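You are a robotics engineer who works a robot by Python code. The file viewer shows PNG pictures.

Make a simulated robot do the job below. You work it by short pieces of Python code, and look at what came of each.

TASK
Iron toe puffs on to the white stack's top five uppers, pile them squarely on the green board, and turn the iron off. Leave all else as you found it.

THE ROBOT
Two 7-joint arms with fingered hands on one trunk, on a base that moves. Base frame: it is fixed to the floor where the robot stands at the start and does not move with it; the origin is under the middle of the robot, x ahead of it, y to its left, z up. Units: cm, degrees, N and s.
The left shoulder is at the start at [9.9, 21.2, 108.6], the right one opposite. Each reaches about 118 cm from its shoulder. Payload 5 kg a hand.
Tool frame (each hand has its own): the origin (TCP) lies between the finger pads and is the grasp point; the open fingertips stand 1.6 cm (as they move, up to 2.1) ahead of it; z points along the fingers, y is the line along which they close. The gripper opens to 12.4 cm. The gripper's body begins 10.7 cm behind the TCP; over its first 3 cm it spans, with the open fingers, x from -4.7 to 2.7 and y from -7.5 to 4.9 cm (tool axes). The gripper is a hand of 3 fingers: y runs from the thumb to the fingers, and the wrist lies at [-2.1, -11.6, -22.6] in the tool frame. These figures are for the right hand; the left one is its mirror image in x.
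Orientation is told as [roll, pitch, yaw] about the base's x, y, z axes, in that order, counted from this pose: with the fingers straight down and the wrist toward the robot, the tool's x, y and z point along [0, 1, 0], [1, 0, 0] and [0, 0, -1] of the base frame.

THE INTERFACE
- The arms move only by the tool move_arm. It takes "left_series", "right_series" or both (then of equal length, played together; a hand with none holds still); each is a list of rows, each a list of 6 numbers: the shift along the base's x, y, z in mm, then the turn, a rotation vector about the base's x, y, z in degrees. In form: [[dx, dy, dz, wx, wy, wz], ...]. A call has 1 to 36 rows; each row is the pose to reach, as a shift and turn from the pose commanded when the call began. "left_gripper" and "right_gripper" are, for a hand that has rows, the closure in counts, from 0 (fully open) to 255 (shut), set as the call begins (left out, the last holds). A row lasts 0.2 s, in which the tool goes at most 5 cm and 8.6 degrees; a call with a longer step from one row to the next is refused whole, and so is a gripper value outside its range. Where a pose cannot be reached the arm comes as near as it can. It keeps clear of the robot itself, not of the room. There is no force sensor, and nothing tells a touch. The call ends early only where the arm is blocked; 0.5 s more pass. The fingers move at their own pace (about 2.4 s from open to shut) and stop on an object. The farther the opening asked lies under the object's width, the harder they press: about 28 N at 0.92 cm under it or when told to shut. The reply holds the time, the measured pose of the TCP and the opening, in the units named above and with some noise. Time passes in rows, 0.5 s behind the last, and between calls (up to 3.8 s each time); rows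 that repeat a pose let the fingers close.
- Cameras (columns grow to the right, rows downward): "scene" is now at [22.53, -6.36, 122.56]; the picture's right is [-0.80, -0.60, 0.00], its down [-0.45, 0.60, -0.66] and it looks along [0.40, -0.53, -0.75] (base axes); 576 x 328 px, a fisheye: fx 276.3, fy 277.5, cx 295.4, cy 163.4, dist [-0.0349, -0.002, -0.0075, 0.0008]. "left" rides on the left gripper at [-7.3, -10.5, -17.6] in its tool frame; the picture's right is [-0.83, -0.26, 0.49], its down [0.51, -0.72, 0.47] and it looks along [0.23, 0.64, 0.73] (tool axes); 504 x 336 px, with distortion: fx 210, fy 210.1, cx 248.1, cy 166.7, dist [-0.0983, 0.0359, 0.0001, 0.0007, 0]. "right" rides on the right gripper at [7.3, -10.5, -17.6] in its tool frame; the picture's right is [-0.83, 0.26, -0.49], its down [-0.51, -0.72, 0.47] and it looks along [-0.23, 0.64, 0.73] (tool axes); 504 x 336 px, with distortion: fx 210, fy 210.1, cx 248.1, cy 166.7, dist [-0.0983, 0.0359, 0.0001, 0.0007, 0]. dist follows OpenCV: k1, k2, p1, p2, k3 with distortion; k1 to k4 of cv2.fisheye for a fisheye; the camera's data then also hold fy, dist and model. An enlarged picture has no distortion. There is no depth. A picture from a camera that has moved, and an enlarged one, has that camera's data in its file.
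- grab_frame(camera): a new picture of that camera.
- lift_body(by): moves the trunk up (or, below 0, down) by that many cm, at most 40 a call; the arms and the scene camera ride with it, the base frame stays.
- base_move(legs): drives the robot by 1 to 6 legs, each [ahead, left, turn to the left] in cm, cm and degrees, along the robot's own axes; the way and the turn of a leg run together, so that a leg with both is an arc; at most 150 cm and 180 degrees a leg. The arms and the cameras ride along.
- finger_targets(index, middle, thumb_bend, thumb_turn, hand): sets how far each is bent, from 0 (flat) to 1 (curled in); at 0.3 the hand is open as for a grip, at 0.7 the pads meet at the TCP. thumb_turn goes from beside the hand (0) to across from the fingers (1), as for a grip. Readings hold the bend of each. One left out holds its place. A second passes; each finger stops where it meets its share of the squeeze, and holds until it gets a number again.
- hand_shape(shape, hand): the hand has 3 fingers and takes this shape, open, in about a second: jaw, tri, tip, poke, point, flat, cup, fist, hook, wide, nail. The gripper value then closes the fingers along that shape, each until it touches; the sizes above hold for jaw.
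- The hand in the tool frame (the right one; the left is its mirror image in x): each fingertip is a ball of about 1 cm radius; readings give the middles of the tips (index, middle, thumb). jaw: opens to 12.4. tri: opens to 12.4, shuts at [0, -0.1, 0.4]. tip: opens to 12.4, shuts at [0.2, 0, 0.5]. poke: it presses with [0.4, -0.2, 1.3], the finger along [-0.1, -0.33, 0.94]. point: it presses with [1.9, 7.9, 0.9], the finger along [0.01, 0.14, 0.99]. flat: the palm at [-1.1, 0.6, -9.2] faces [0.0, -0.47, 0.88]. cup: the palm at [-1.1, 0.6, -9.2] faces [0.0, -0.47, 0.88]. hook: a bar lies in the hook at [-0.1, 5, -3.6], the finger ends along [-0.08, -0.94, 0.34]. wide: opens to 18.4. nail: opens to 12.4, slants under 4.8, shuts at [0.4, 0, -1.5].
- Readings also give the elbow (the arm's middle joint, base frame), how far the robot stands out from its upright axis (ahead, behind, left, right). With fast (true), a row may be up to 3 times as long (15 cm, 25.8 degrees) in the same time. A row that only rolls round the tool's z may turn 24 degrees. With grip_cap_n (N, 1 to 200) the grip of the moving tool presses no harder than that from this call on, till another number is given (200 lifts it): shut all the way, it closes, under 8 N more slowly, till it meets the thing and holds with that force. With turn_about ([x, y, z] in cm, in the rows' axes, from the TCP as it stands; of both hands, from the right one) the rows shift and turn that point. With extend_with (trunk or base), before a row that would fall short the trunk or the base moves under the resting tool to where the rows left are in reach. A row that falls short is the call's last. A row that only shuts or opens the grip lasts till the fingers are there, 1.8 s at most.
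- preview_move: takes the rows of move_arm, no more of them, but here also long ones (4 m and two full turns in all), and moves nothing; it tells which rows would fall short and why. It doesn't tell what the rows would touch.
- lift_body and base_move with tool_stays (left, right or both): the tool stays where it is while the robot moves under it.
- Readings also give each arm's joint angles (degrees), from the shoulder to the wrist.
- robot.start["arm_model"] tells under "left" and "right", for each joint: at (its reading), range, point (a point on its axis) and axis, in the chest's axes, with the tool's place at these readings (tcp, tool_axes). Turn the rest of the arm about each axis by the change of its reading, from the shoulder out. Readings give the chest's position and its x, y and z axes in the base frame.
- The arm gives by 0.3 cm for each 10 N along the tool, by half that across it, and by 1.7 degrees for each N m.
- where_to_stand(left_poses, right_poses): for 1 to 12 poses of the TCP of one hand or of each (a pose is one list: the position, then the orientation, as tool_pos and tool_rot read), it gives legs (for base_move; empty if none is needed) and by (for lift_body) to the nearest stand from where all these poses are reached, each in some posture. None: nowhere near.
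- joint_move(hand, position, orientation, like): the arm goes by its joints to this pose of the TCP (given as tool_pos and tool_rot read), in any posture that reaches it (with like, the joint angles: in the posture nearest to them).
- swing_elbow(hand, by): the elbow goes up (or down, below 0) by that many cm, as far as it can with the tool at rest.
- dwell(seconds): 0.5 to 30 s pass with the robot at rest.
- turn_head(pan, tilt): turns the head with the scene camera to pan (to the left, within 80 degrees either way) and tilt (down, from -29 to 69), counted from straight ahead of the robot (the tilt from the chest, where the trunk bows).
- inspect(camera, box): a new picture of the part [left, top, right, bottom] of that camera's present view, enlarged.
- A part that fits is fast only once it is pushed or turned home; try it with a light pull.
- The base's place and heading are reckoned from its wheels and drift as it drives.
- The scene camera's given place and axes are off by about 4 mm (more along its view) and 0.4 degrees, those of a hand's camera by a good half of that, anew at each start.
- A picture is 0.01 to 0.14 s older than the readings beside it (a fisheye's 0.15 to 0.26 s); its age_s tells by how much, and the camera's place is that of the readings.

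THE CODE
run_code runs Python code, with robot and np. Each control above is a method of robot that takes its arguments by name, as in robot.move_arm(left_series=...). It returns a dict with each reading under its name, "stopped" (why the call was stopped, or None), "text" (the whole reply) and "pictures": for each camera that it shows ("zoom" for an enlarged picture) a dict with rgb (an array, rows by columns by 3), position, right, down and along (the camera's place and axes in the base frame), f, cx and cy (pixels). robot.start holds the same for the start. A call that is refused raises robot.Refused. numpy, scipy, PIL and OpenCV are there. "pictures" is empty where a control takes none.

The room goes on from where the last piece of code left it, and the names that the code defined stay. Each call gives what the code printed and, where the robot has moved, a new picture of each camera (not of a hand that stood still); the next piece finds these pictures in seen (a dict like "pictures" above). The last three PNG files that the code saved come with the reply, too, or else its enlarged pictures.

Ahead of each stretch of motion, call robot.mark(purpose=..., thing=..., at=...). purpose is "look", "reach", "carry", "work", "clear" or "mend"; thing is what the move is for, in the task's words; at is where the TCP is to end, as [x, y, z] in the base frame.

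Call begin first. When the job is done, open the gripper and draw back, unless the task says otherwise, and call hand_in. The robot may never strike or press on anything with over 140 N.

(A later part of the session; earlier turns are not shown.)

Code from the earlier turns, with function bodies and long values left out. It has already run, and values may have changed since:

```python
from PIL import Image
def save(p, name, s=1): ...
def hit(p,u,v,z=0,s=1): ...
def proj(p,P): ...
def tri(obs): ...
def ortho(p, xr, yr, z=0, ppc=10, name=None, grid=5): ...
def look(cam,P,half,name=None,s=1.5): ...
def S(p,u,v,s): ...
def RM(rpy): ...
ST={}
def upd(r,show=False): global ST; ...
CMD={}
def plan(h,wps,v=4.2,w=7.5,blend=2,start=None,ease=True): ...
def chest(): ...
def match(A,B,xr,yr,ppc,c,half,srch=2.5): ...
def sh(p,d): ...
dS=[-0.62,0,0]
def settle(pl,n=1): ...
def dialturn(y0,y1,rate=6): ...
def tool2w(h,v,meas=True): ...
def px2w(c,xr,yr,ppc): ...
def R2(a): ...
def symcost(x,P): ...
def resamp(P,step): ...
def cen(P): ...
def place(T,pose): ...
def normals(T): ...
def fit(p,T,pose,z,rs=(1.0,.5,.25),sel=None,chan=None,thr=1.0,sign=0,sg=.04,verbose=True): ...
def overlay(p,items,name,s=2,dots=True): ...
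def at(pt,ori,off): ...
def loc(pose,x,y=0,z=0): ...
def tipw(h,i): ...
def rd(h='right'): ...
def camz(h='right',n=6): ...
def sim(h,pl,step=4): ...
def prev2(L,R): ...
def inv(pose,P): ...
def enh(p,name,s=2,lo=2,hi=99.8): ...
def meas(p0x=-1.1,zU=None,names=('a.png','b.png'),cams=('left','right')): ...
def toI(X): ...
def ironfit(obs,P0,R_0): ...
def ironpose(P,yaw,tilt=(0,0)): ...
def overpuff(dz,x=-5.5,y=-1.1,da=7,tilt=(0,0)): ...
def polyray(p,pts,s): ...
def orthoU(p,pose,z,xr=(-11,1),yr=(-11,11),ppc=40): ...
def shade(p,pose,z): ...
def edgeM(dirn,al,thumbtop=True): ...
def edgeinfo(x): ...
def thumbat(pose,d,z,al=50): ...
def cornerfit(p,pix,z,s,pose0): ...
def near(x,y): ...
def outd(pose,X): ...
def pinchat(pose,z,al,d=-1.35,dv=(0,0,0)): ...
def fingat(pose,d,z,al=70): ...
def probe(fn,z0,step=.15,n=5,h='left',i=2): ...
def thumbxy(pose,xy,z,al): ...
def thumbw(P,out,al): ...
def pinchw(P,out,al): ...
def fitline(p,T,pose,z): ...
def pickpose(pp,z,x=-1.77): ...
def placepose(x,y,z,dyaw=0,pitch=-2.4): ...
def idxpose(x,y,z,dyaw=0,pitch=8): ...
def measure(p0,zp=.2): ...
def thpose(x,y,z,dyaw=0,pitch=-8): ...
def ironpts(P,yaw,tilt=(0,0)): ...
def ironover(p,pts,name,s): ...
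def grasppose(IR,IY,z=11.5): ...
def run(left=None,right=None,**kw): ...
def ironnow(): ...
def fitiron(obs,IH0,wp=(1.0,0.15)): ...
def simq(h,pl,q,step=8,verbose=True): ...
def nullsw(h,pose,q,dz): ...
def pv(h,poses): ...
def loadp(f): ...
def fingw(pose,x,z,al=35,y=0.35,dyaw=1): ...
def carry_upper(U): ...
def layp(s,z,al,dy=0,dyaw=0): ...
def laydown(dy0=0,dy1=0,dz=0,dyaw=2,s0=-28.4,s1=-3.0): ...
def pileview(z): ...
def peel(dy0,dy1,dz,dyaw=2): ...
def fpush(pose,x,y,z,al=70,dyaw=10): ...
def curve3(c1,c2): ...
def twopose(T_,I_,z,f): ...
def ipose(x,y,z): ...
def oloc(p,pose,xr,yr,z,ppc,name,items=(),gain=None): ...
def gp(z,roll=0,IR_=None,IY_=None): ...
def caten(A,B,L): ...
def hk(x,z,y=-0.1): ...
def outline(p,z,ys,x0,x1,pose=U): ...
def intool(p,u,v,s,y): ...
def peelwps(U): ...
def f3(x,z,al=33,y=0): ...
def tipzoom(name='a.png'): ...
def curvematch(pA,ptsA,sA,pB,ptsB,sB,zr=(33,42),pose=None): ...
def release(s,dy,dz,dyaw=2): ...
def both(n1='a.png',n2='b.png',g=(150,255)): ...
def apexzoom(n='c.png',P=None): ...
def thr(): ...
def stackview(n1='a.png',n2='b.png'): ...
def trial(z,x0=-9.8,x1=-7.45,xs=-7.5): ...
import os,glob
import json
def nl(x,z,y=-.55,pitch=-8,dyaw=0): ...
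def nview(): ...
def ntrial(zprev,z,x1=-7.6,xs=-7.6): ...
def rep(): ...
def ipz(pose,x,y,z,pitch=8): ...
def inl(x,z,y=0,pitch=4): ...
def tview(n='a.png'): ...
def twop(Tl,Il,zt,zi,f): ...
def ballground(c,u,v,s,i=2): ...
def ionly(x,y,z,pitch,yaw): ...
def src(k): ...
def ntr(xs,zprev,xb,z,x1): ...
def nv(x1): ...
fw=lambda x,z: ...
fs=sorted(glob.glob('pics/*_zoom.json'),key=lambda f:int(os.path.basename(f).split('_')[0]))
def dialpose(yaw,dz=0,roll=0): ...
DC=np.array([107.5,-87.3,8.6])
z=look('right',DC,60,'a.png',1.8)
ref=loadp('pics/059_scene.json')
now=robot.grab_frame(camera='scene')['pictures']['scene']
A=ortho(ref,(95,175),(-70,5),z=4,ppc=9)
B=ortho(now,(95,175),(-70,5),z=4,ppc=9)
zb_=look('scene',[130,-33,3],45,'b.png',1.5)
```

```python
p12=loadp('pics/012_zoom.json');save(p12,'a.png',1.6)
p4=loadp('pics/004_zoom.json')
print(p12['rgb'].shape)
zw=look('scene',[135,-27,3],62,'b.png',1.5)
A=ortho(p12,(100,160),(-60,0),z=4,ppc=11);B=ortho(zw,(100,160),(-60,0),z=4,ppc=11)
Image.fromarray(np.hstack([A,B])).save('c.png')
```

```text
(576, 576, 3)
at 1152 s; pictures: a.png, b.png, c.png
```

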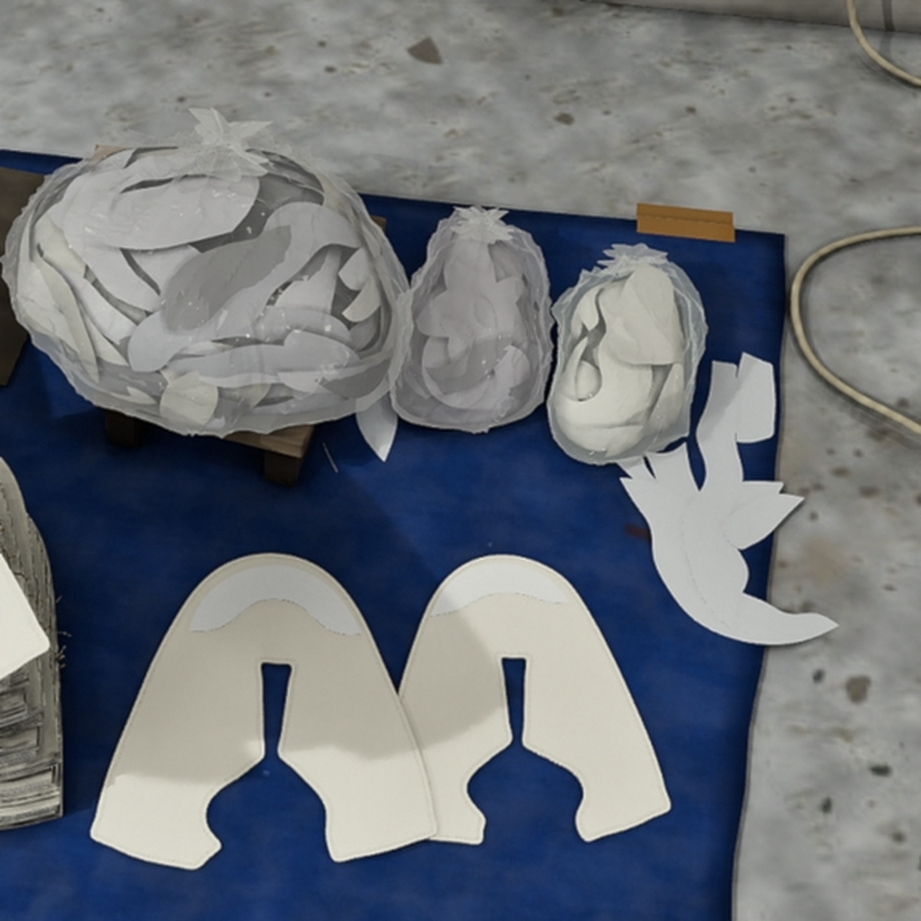

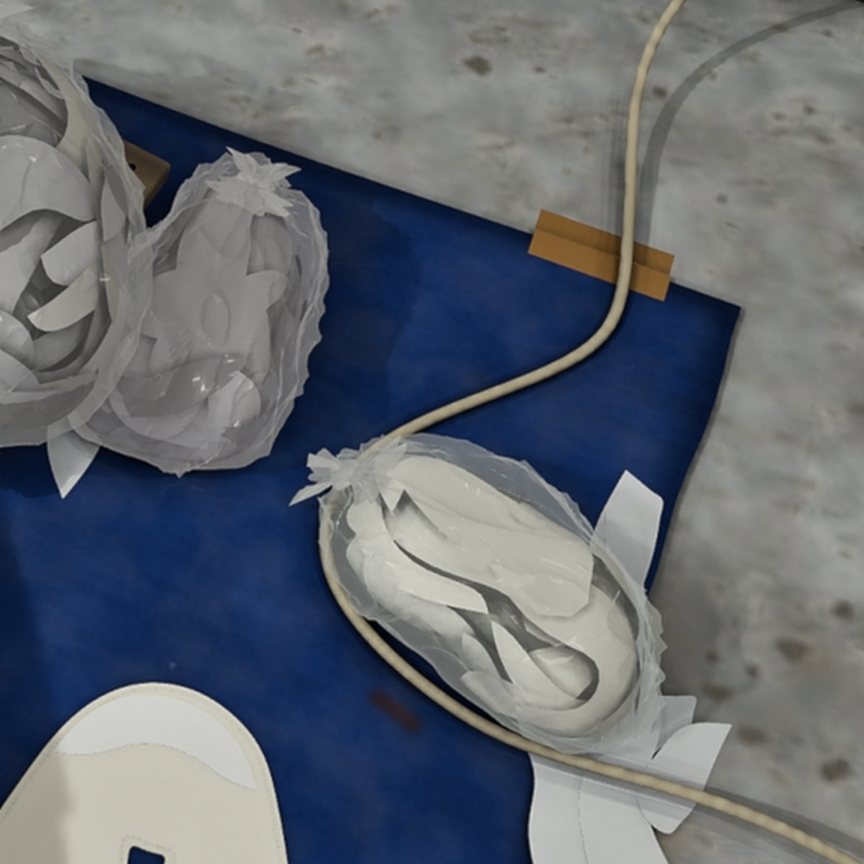

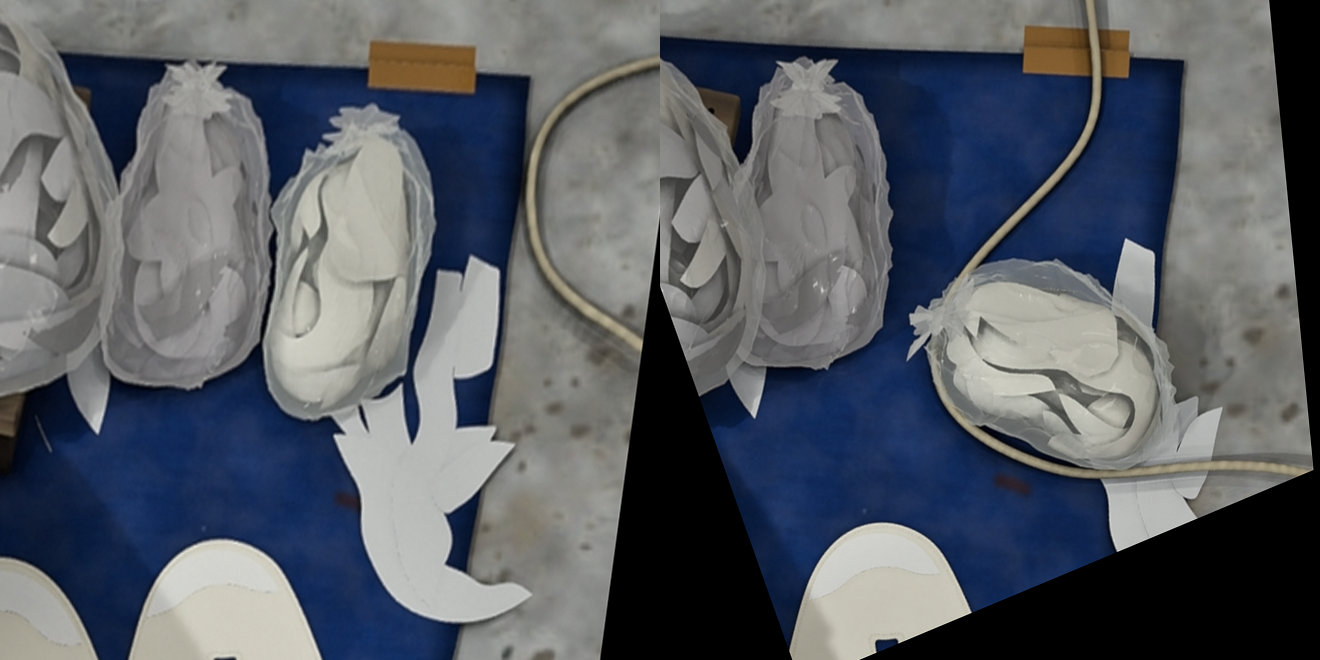

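```python
print(chest())
q=np.array(ST['right_joint angles'])
for P,o in (([127,-34.5,3.5],[0,0,-18]),([136,-30.3,3.5],[0,0,-102]),([136,-30.3,3.5],[0,0,-95]),([134,-30,3.5],[0,0,-102])):
    pl=plan('right',[dialpose(-68,10),(np.array(P)+[0,0,12],o),(P,o)],v=4)
    ok,rr=pv('right',pl);print(P,o,ok,rr['text'][:330]);simq('right',pl,q,100)
print(robot.where_to_stand(right_poses=[[127,-34.5,3.5,0,0,-18],[136,-30.3,3.5,0,0,-102]]))
print(ST.keys())
```

```text
(array([ 56.67, -18.08,  87.7 ]), array([[ 0.63, -0.39,  0.67],
       [ 0.26,  0.92,  0.28],
       [-0.73, -0.  ,  0.68]]))
[127, -34.5, 3.5] [0, 0, -18] True every row is in reach
right fingertips at the last pose, as now bent (base frame): [[130.0, -34.5, 2.5], [136.8, -39.2, 3.9], [124.5, -32.8, 2.7]]
   0 [ 28.  19.  46.  79.  -3. -55.  55.] 0.0 [ 62.28 -58.18  43.33]
   21 [ 49.  10.   5.  74. -16. -48.  45.] 0.0 [ 74.28 -43.01  39.35]
[136, -30.3, 3.5] [0, 0, -102] False right hand would fall short: row 23, 24 (row 23: the arm is stretched; short by 2.4 cm and 0.0 degrees; the last pose is in reach with the trunk moved by -5.0 cm; with extend_with the robot looks for a place from which the rows are in reach)
right fingertips at the last pose, as now bent (base frame): [[136.0, -33.4, 2.5], [132.
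   0 [ 28.  19.  46.  79.  -3. -55.  55.] 0.0 [ 62.28 -58.18  43.32]
   23 [ 92.   4.  21.  11. -48. -74. 130.] 1.65 [101.27 -27.71  55.  ]
[136, -30.3, 3.5] [0, 0, -95] False right hand would fall short: row 23, 24 (row 23: the arm is stretched; short by 0.7 cm and 0.0 degrees; the last pose is in reach with the trunk moved by -5.0 cm; with extend_with the robot looks for a place from which the rows are in reach)
right fingertips at the last pose, as now bent (base frame): [[136.4, -33.3, 2.5], [133.
   0 [ 28.  19.  46.  79.  -3. -55.  55.] 0.0 [ 62.28 -58.18  43.32]
   23 [ 94.   5.  19.   5. -50. -70. 128.] 0.85 [100.39 -27.56  54.07]
[134, -30, 3.5] [0, 0, -102] False right hand would fall short: row 24 (row 24: the arm is stretched; short by 1.2 cm and 0.0 degrees; the last pose is in reach with the trunk moved by -5.0 cm; with extend_with the robot looks for a place from which the rows are in reach)
right fingertips at the last pose, as now bent (base frame): [[134.0, -33.1, 2.5], [130.0, -
   0 [ 28.  19.  46.  79.  -3. -55.  55.] 0.0 [ 62.28 -58.18  43.32]
   23 [ 92.   4.  21.   9. -49. -75. 131.] 0.5 [101.3  -27.39  55.13]
{'stopped': None, 'text': 'legs: [[30.0, -7.5, 0.0]]\nby: 0.0', 'legs': [[30.0, -7.5, 0.0]], 'by': 0.0, 'pictures': {}}
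dict_keys(['stopped', 'clock', 'left_tool_pos', 'left_tool_rot', 'left_gripper_width', 'left_shape', 'left_bend', 'left_fingertips', 'left_joint angles', 'left_elbow', 'right_tool_pos', 'right_tool_rot', 'right_gripper_width', 'right_shape', 'right_bend', 'right_fingertips', 'right_joint angles', 'right_elbow', 'trunk travel left (down, up)', 'robot x, y, heading', 'stands out', 'chest position', 'chest axes', 'head pan, tilt', "right joints allow a turn about the tool's z of", "left joints allow a turn about the tool's z of", 'right hand out of reach, approached as far as the arm can', 'taken'])
at 1152 s; pictures: scene
```

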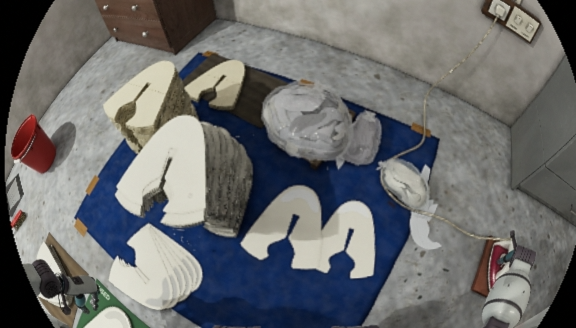

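```python
for P,o in (([136,-30.3,2.5],[18,0,-102]),):
    pl=plan('right',[dialpose(-68,10),(np.array(P)+[0,0,12],o),(P,o)],v=4)
    ok,rr=pv('right',pl);print(P,o,ok,rr['text'][:330]);simq('right',pl,q,100)
assert ok
robot.mark(purpose="clear",thing="iron's dial",at=[107.0,-86.0,21.0])
r=upd(robot.finger_targets(index=0.47,thumb_bend=0.45,hand='right'))
pl=plan('right',[(*dialpose(-76,3),1.5),dialpose(-80,9)],v=2.5,blend=1)
r=run(right=pl,quiet=True)
zd=look('right',DC,45,'c.png',1.5)
robot.mark(purpose="mend",thing="cream bag dragged by the cord",at=[127.0,-34.5,3.0])
pl=plan('right',[([110,-76,23],[3,0,-68]),([124,-40,21],[18,0,-20])],v=4.4);assert pv('right',pl)[0]
r=run(right=pl,quiet=True)
r=upd(robot.hand_shape(shape='wide',hand='right'));print(rd(),ST['right_fingertips'])
zr=look('right',[128,-35,4],130,'a.png',1.9)
s=look('scene',[107.8,-87.2,8.4],9);ortho(sh(s,dS),(103,112.5),(-92,-82.5),z=8.42,ppc=60,name='b.png',grid=1)
```

```text
[136, -30.3, 2.5] [18, 0, -102] True every row is in reach
right fingertips at the last pose, as now bent (base frame): [[136.2, -33.4, 1.8], [131.9, -40.5, 2.3], [137.2, -27.7, 2.0]]
   0 [ 28.  19.  46.  79.  -3. -55.  55.] 0.0 [ 62.28 -58.18  43.32]
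   23 [ 83.  -0.  22.  23. -60. -68. 142.] 0.01 [ 95.17 -26.18  49.68]
tcp [123.45, -40.07, 20.55] cmdz 21.00 rot [18.1, 0.0, -20.5] | idx [132.77 -43.35  22.5 ] th [113.73 -37.07  22.3 ] | tips [0.79, 9.88, -1.79] [-0.02, -10.15, -1.85] w 17.69 [[0.79, 9.88, -1.79], [-1.49, 10.09, -1.64], [-0.02, -10.15, -1.85]]
at 1159 s; pictures: scene, right, c.png, a.png, b.png
```

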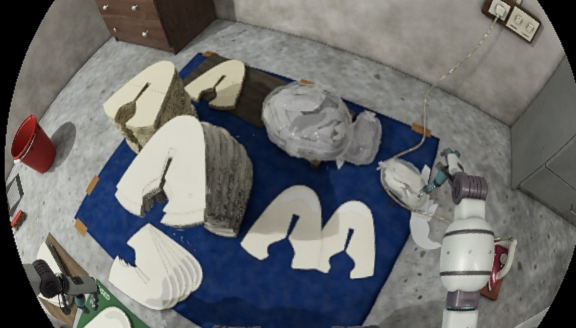

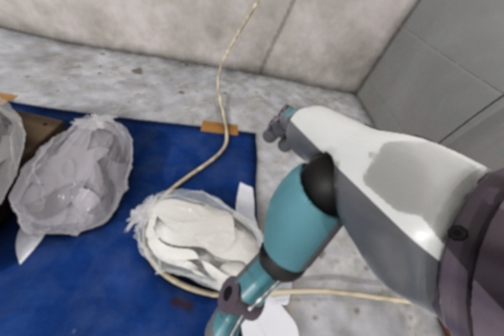

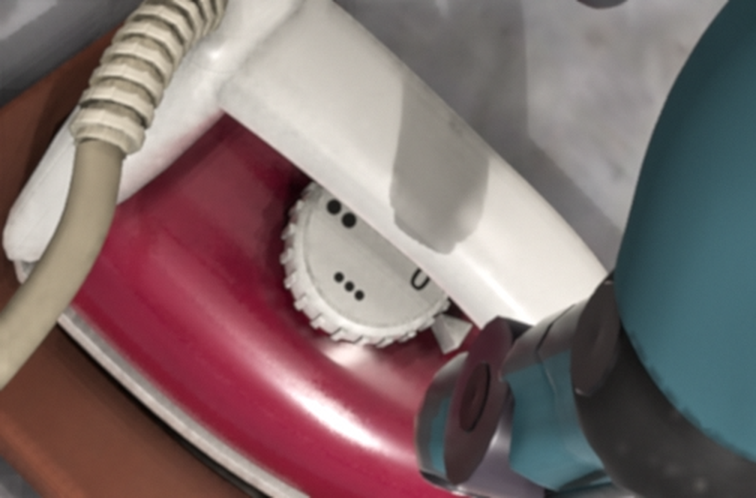

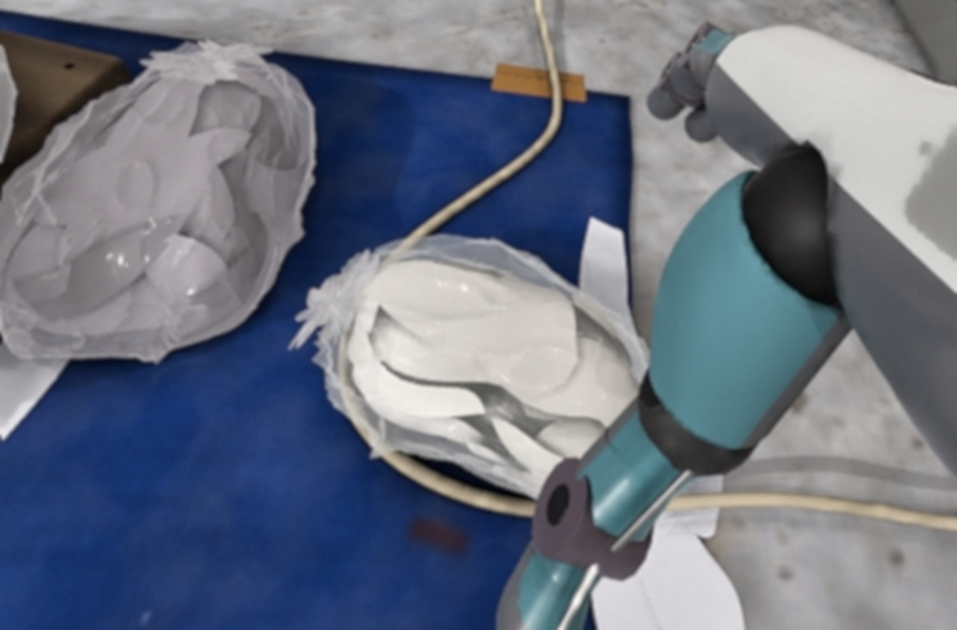

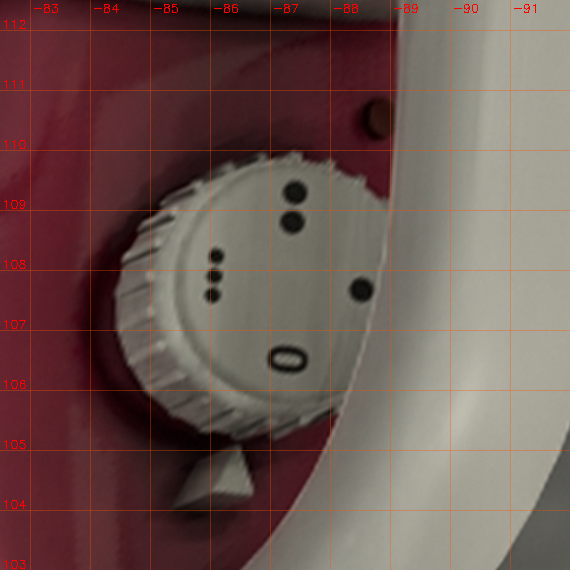

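```python
zs=sh(zb_,[-.5,0,0])
F={}
for k,(a_,b_) in {'knot':((168,383),(289,348)),'dark':((322,365),(380,306)),'corner':((435,530),(485,413)),'rib':((577,452),(570,297)),'strip':((624,339),(592,217)),'tape':((676,107),(586,101)),'stain':((310,663),(438,535))}.items():
    X,e=tri([S(zs,*a_,1.5),S(zr,*b_,1.9)]);F[k]=X;print(k,X,np.round(e,2))
c12=Image.fromarray(p12['rgb'].astype(np.uint8)).crop((330,140,470,300)).resize((700,800),Image.LANCZOS);c12.save('a.png')
A=ortho(zr,(112,145),(-52,-18),z=4.5,ppc=20,grid=2);B=ortho(zs,(112,145),(-52,-18),z=4.5,ppc=20,grid=2)
Image.fromarray(np.hstack([A,B])).save('b.png')
print(zr['position'],zs['position'])
for f in fs[34:400]:
    p=json.load(open(f))
    if p['position'][2]>80 and p['f']>500:
        p=loadp(f);uv=proj(p,np.array([134,-33,3.]))[0]
        if 20<uv[0]<p['rgb'].shape[1]-20 and 20<uv[1]<p['rgb'].shape[0]-20: print(f,np.round(p['position'],1),round(p['f']),uv.round(0))
```

```text
knot [127.61 -22.62   2.83] [0.11 0.11]
dark [128.49 -28.49   7.51] [0.06 0.06]
corner [122.19 -35.06   7.44] [0.01 0.01]
rib [129.94 -40.69   5.61] [0.3 0.3]
strip [140.74 -43.83  -0.08] [0.09 0.09]
tape [156.07 -44.11   0.02] [0.01 0.01]
stain [117.1  -32.81   0.51] [0.04 0.04]
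[114.29 -34.75  39.56] [ 71.98 -11.47  96.87]
pics/394_zoom.json [ 72.5 -11.6  97.1] 956 [263. 314.]
pics/874_zoom.json [ 72.5 -11.5  96.7] 1309 [303. 350.]
pics/1286_zoom.json [ 72.6 -11.4  96.8] 616 [269. 306.]
at 1159 s; pictures: a.png, b.png
```

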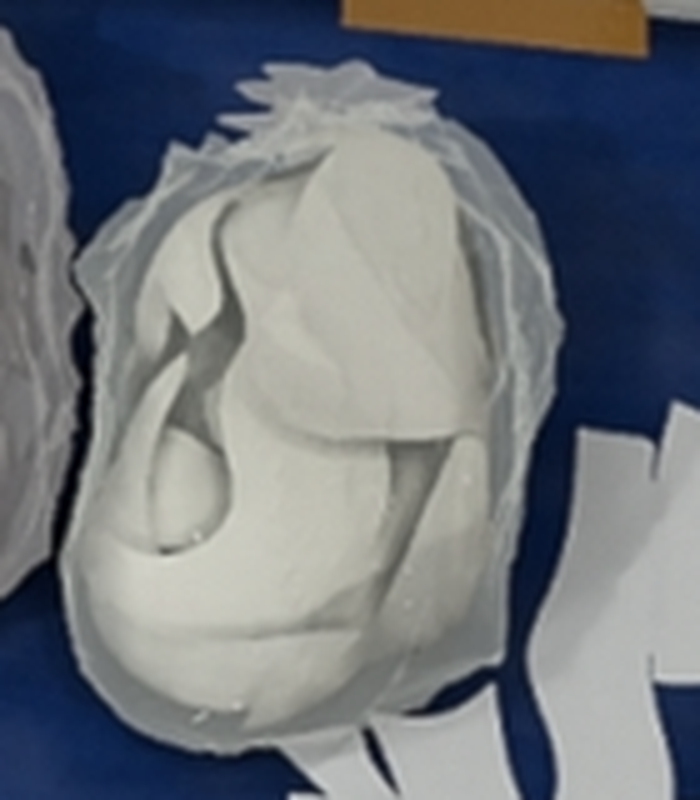

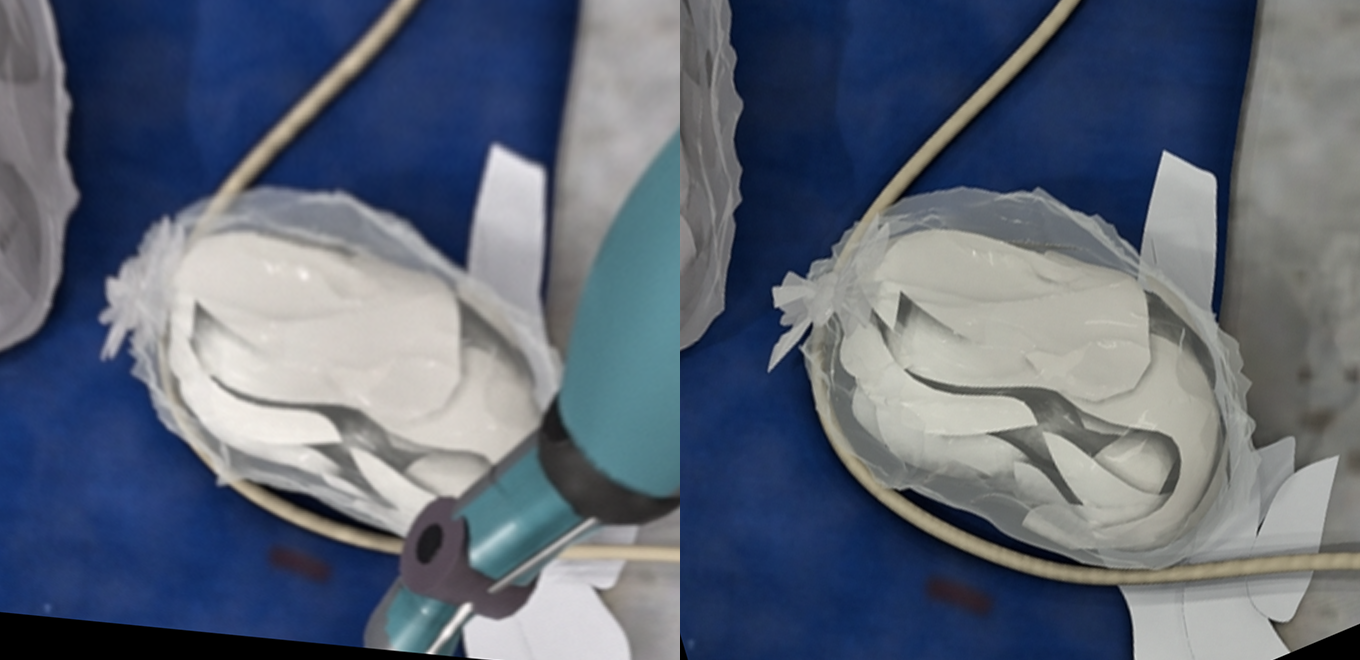

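```python
tp=hit(p12,734,242,0.1,1.6);st=hit(p12,636,531,0.1,1.6);stp=hit(p12,745,353,0.1,1.6)
print(tp-F['tape'],st-F['stain'],stp,F['strip'])
d12=np.r_[((F['tape']-tp)[:2]+(F['stain']-st)[:2])/2,0];q12=sh(p12,d12);print(d12)
o={}
for k,(u,v) in {'corner':(193,337),'rib':(483,432),'knot':(218,120)}.items():
    o[k]=hit(q12,330+(u+.5)/5-.5,140+(v+.5)/5-.5,F[k][2],1);print(k,o[k],F[k])
A_=np.array([F[k][:2] for k in o]);B_=np.array([o[k][:2] for k in o])
a0=A_-A_.mean(0);b0=B_-B_.mean(0);ang=np.degrees(np.arctan2((a0[:,0]*b0[:,1]-a0[:,1]*b0[:,0]).sum(),(a0*b0).sum()))
BC=np.array([126.8,-35.2]);BT=B_.mean(0)+R2(ang)@(BC-A_.mean(0));print(ang,BT,(a0@R2(ang).T-b0).round(2))
p394=loadp('pics/394_zoom.json')
A=ortho(q12,(102,158),(-60,-8),z=0.2,ppc=12,grid=5);B=ortho(sh(p394,[-.5,0,0]),(102,158),(-60,-8),z=0.2,ppc=12,grid=5)
Image.fromarray(np.hstack([A,B])).save('a.png')
A=ortho(q12,(115,158),(-48,-8),z=4.5,ppc=14,grid=5);B=ortho(sh(ref,[-.5,0,0]),(115,158),(-48,-8),z=4.5,ppc=14,grid=5)
Image.fromarray(np.hstack([A,B])).save('b.png')
```

```text
[-0.35 -0.41  0.08] [ 0.45  0.24 -0.41] [140.4  -44.39   0.1 ] [140.74 -43.83  -0.08]
[-0.05  0.09  0.  ]
corner [134.77 -27.28   7.44] [122.19 -35.06   7.44]
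rib [133.44 -36.28   5.61] [129.94 -40.69   5.61]
knot [148.7  -29.55   2.83] [127.61 -22.62   2.83]
-72.60695382387681 [136.74 -31.97] [[ 0.72 -0.25]
 [-1.01 -0.32]
 [ 0.29  0.57]]
at 1159 s; pictures: a.png, b.png
```

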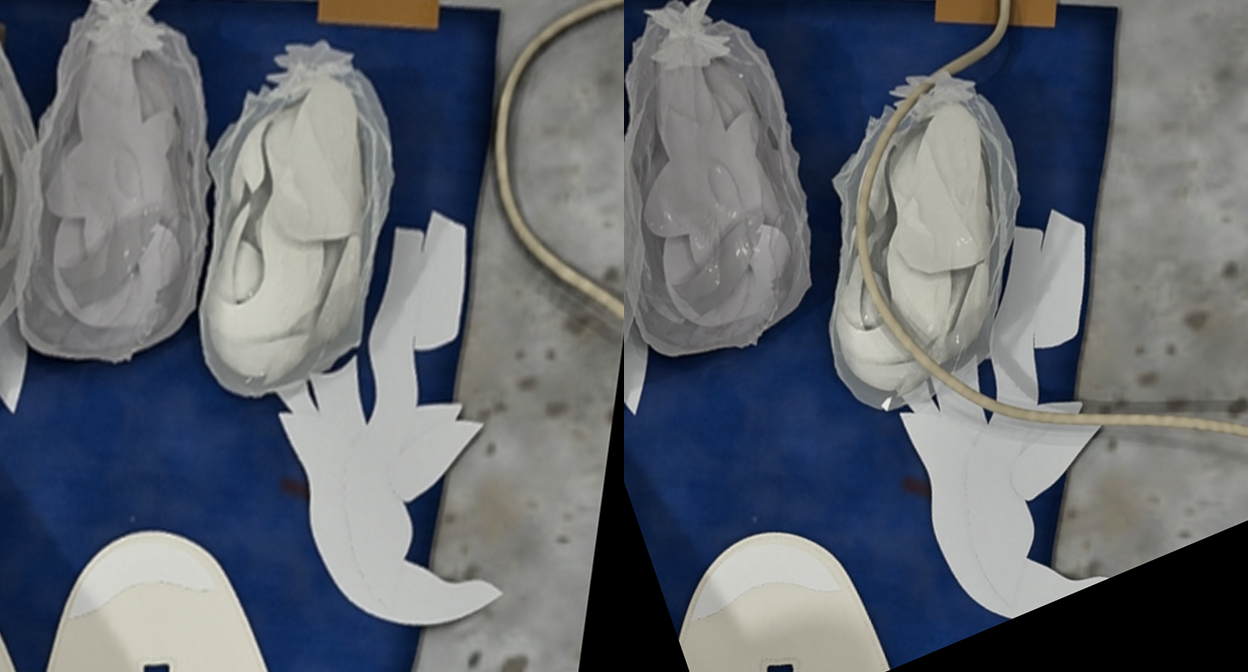

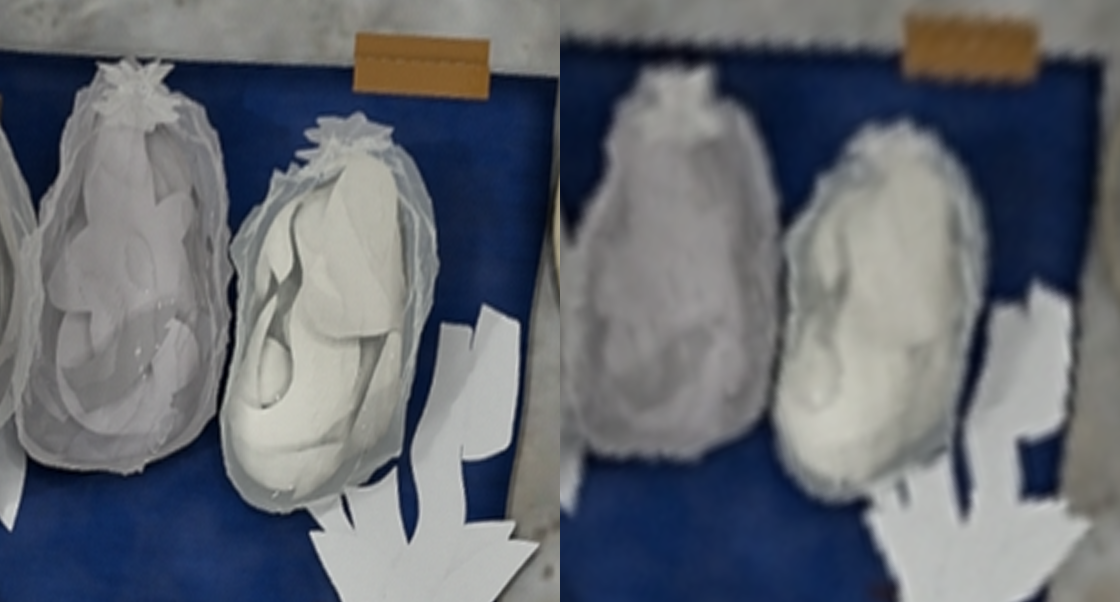

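```python
G=np.array([126.9,-35.2,3.7]);go=[18,0,-17];ax=RM(go)[:,2]
pl=plan('right',[(G-ax*7,go),(G,go,1.6)],v=3,blend=1.5);assert pv('right',pl)[0]
r=run(right=pl,quiet=True);print(rd())
r=run(right=[pl[-1]]*3,rg=255,grip_cap_n=18,quiet=True);print(rd(),ST['right_bend'],ST['right_fingertips'])
zr=look('right',[128,-35,4],150,'a.png',1.7)
s=look('scene',[128,-35,4],45,'b.png',1.4)
```

```text
tcp [126.57, -35.01, 3.4] cmdz 3.70 rot [18.3, 0.0, -17.4] | idx [136.25 -37.87   5.38] th [116.58 -32.53   5.3 ] | tips [0.78, 10.09, -1.83] [0.01, -10.28, -2.0] w 18.32
tcp [126.72, -35.25, 3.72] cmdz 3.70 rot [18.3, -0.4, -17.4] | idx [133.83 -36.56   3.89] th [120.63 -33.25   3.39] | tips [0.87, 7.18, 0.16] [-0.01, -6.41, 0.3] w 12.95 [0.31, 0.32, 0.35, 0.98] [[0.87, 7.18, 0.16], [-1.46, 6.9, 0.52], [-0.01, -6.41, 0.3]]
at 1165 s; pictures: scene, right, a.png, b.png
```

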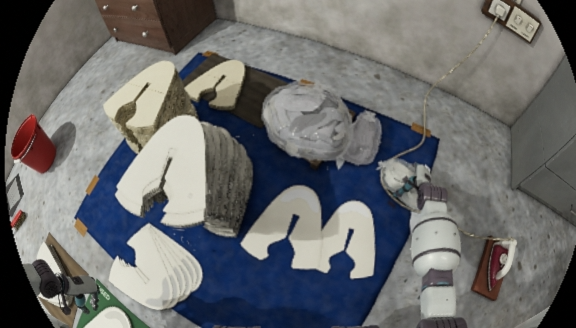

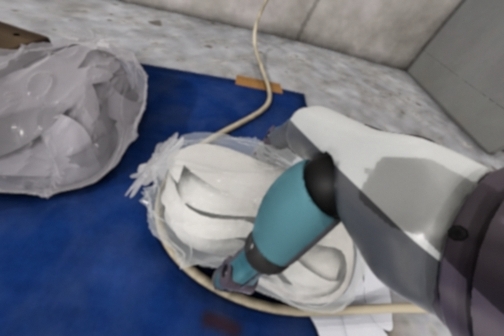

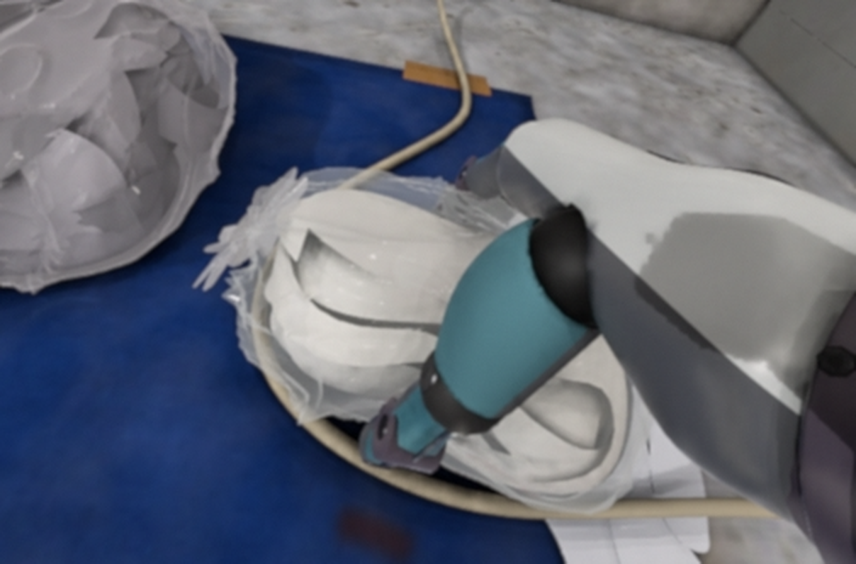

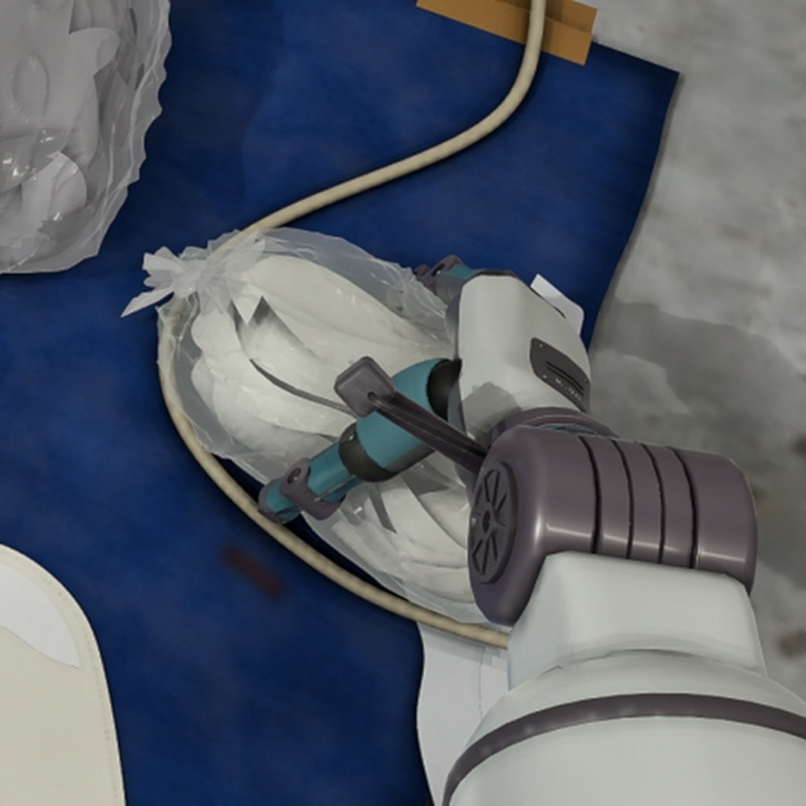

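```python
robot.mark(purpose="carry",thing="cream bag dragged by the cord",at=[135.6,-31.3,4.2])
pl=[CMD['right']]*2+plan('right',[(G+[0,0,1.5],go,.7),(G+[0.5,0,6.5],go)],v=1.5,blend=1)
r=run(right=pl,quiet=True);print(rd(),ST['right_bend'],ST['right_fingertips'])
zr2=look('right',[128,-35,4],150,'a.png',1.7)
s=look('scene',[128,-35,4],45,'b.png',1.4)
```

```text
tcp [127.19, -35.07, 9.73] cmdz 10.20 rot [18.2, 0.1, -17.4] | idx [133.8  -36.08   9.4 ] th [121.41 -33.11   9.33] | tips [0.86, 6.61, 0.62] [0.01, -6.1, 0.44] w 11.36 [0.33, 0.36, 0.33, 0.98] [[0.86, 6.61, 0.62], [-1.55, 6.3, 0.57], [0.01, -6.1, 0.44]]
at 1167 s; pictures: scene, right, a.png, b.png
```

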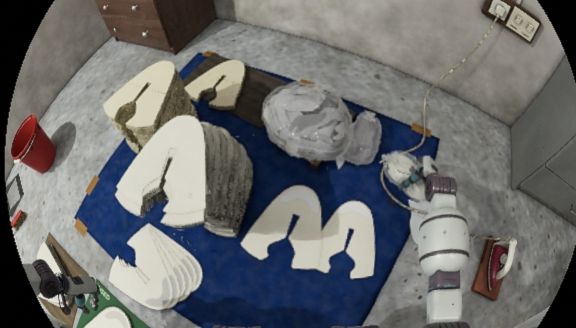

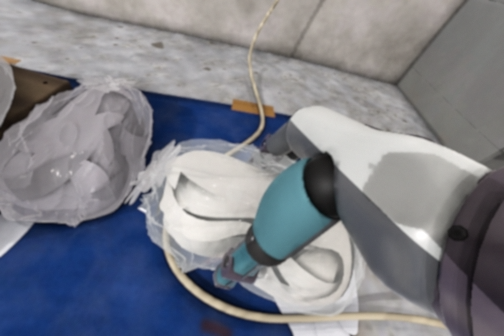

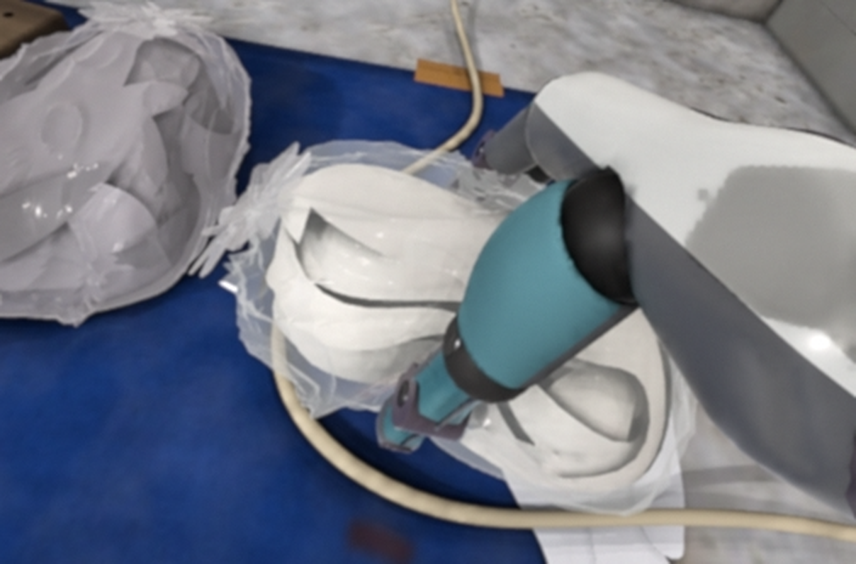

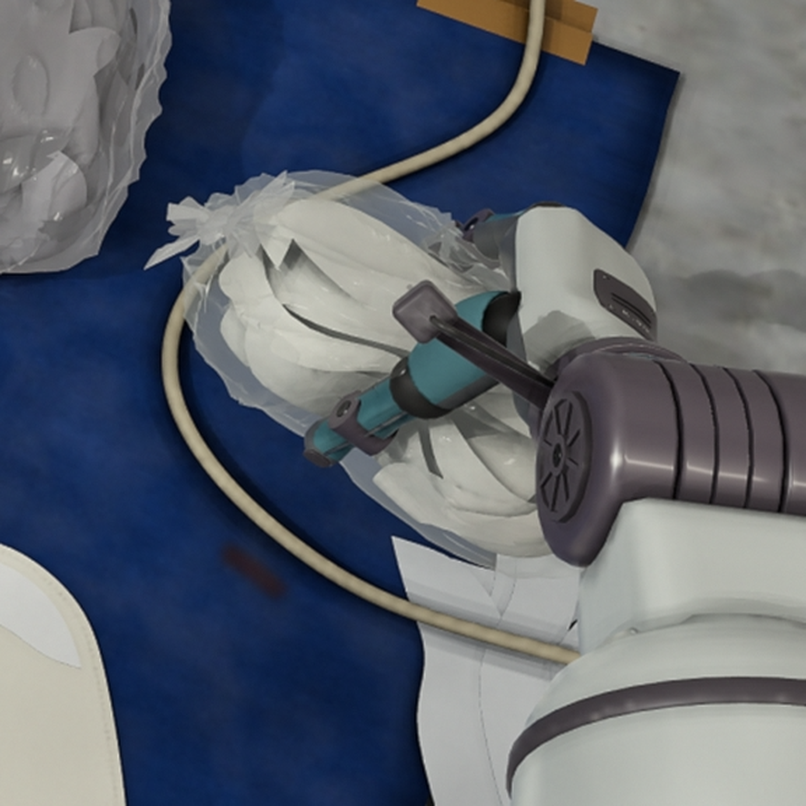

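```python
T=np.array([135.6,-31.4,4.1]);to=[18,0,-96]
pl=plan('right',[([131,-34.5,10.5],[18,0,-70]),(T+[0,0,3.2],to),(T,to,.9)],v=2.5,w=7,blend=1.5);ok,rr=pv('right',pl);print(ok,len(pl));assert ok
r=run(right=pl,quiet=True);print(rd(),ST['right_bend'],ST['right_fingertips'])
zr2=look('right',[135,-31,3],170,'a.png',1.7)
s=look('scene',[132,-33,4],55,'b.png',1.4)
```

```text
True 17
tcp [135.45, -31.19, 4.26] cmdz 4.10 rot [18.7, 0.0, -96.4] | idx [135.65 -37.76   4.  ] th [136.29 -25.25   3.79] | tips [0.8, 6.51, 0.55] [0.01, -6.0, 0.5] w 11.23 [0.33, 0.36, 0.34, 0.98] [[0.8, 6.51, 0.55], [-1.54, 6.12, 0.55], [0.01, -6.0, 0.5]]
at 1171 s; pictures: scene, right, a.png, b.png
```

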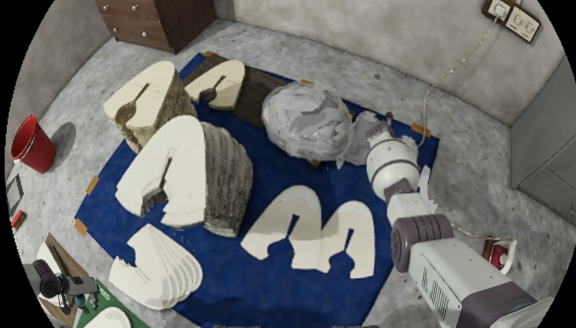

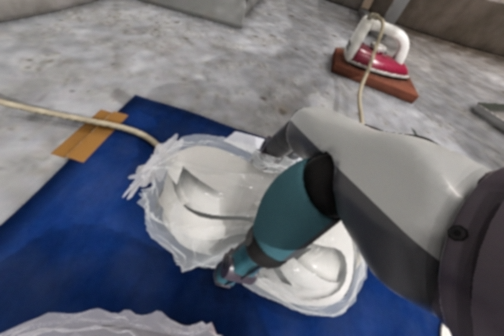

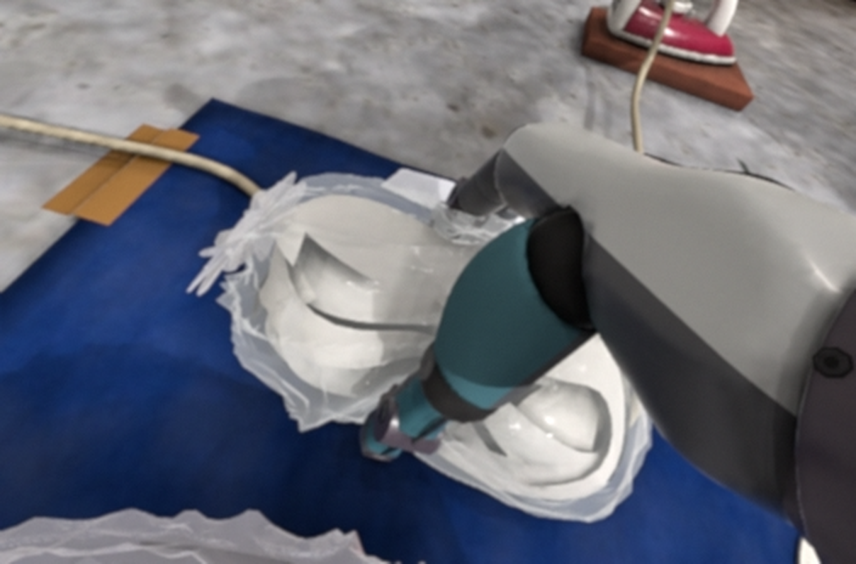

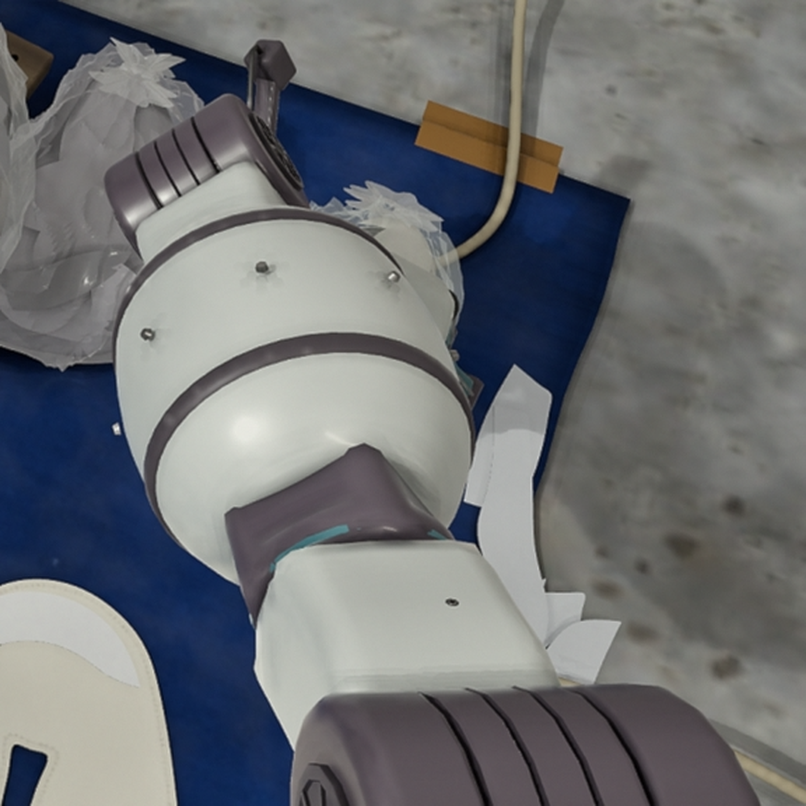

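```python
robot.mark(purpose="clear",thing="cream bag dragged by the cord",at=[120.0,-50.0,22.0])
r=upd(robot.finger_targets(index=.24,middle=.24,thumb_bend=.25,hand='right'));print(rd(),ST['right_fingertips'])
ax=RM(to)[:,2]
pl=plan('right',[(T-ax*8,to,1.5),([130,-34,18],[15,0,-88]),([118,-54,22],[0,0,-20])],v=3.5,w=7.5,blend=1.5);assert pv('right',pl)[0]
r=run(right=pl,quiet=True);print(rd())
zs2=sh(look('scene',[130,-35,2],62),[-.5,0,0])
A=ortho(q12,(115,158),(-48,-8),z=4.5,ppc=14,grid=5);B=ortho(zs2,(115,158),(-48,-8),z=4.5,ppc=14,grid=5)
Image.fromarray(np.hstack([A,B])).save('b.png')
zr3_=look('right',[120,-45,0],150,'c.png',1.7)
A=ortho(q12,(102,146),(-62,-26),z=0.2,ppc=16,grid=5);B=ortho(zr3_,(102,146),(-62,-26),z=0.2,ppc=16,grid=5)
Image.fromarray(np.hstack([A,B])).save('a.png')
```

```text
tcp [135.33, -31.21, 4.03] cmdz 4.10 rot [18.4, -0.1, -96.5] | idx [135.09 -39.66   4.49] th [135.9  -23.31   4.  ] | tips [0.82, 8.42, -0.2] [-0.32, -7.91, -0.09] w 14.85 [[0.82, 8.42, -0.2], [-1.63, 8.38, 0.33], [-0.32, -7.91, -0.09]]
tcp [117.84, -53.7, 21.6] cmdz 22.00 rot [-0.2, -0.2, -20.2] | idx [125.98 -55.69  21.73] th [110.27 -51.35  21.68] | tips [0.94, 8.33, -0.1] [-0.41, -7.91, -0.11] w 14.79
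at 1177 s; pictures: scene, right, b.png, c.png, a.png
```

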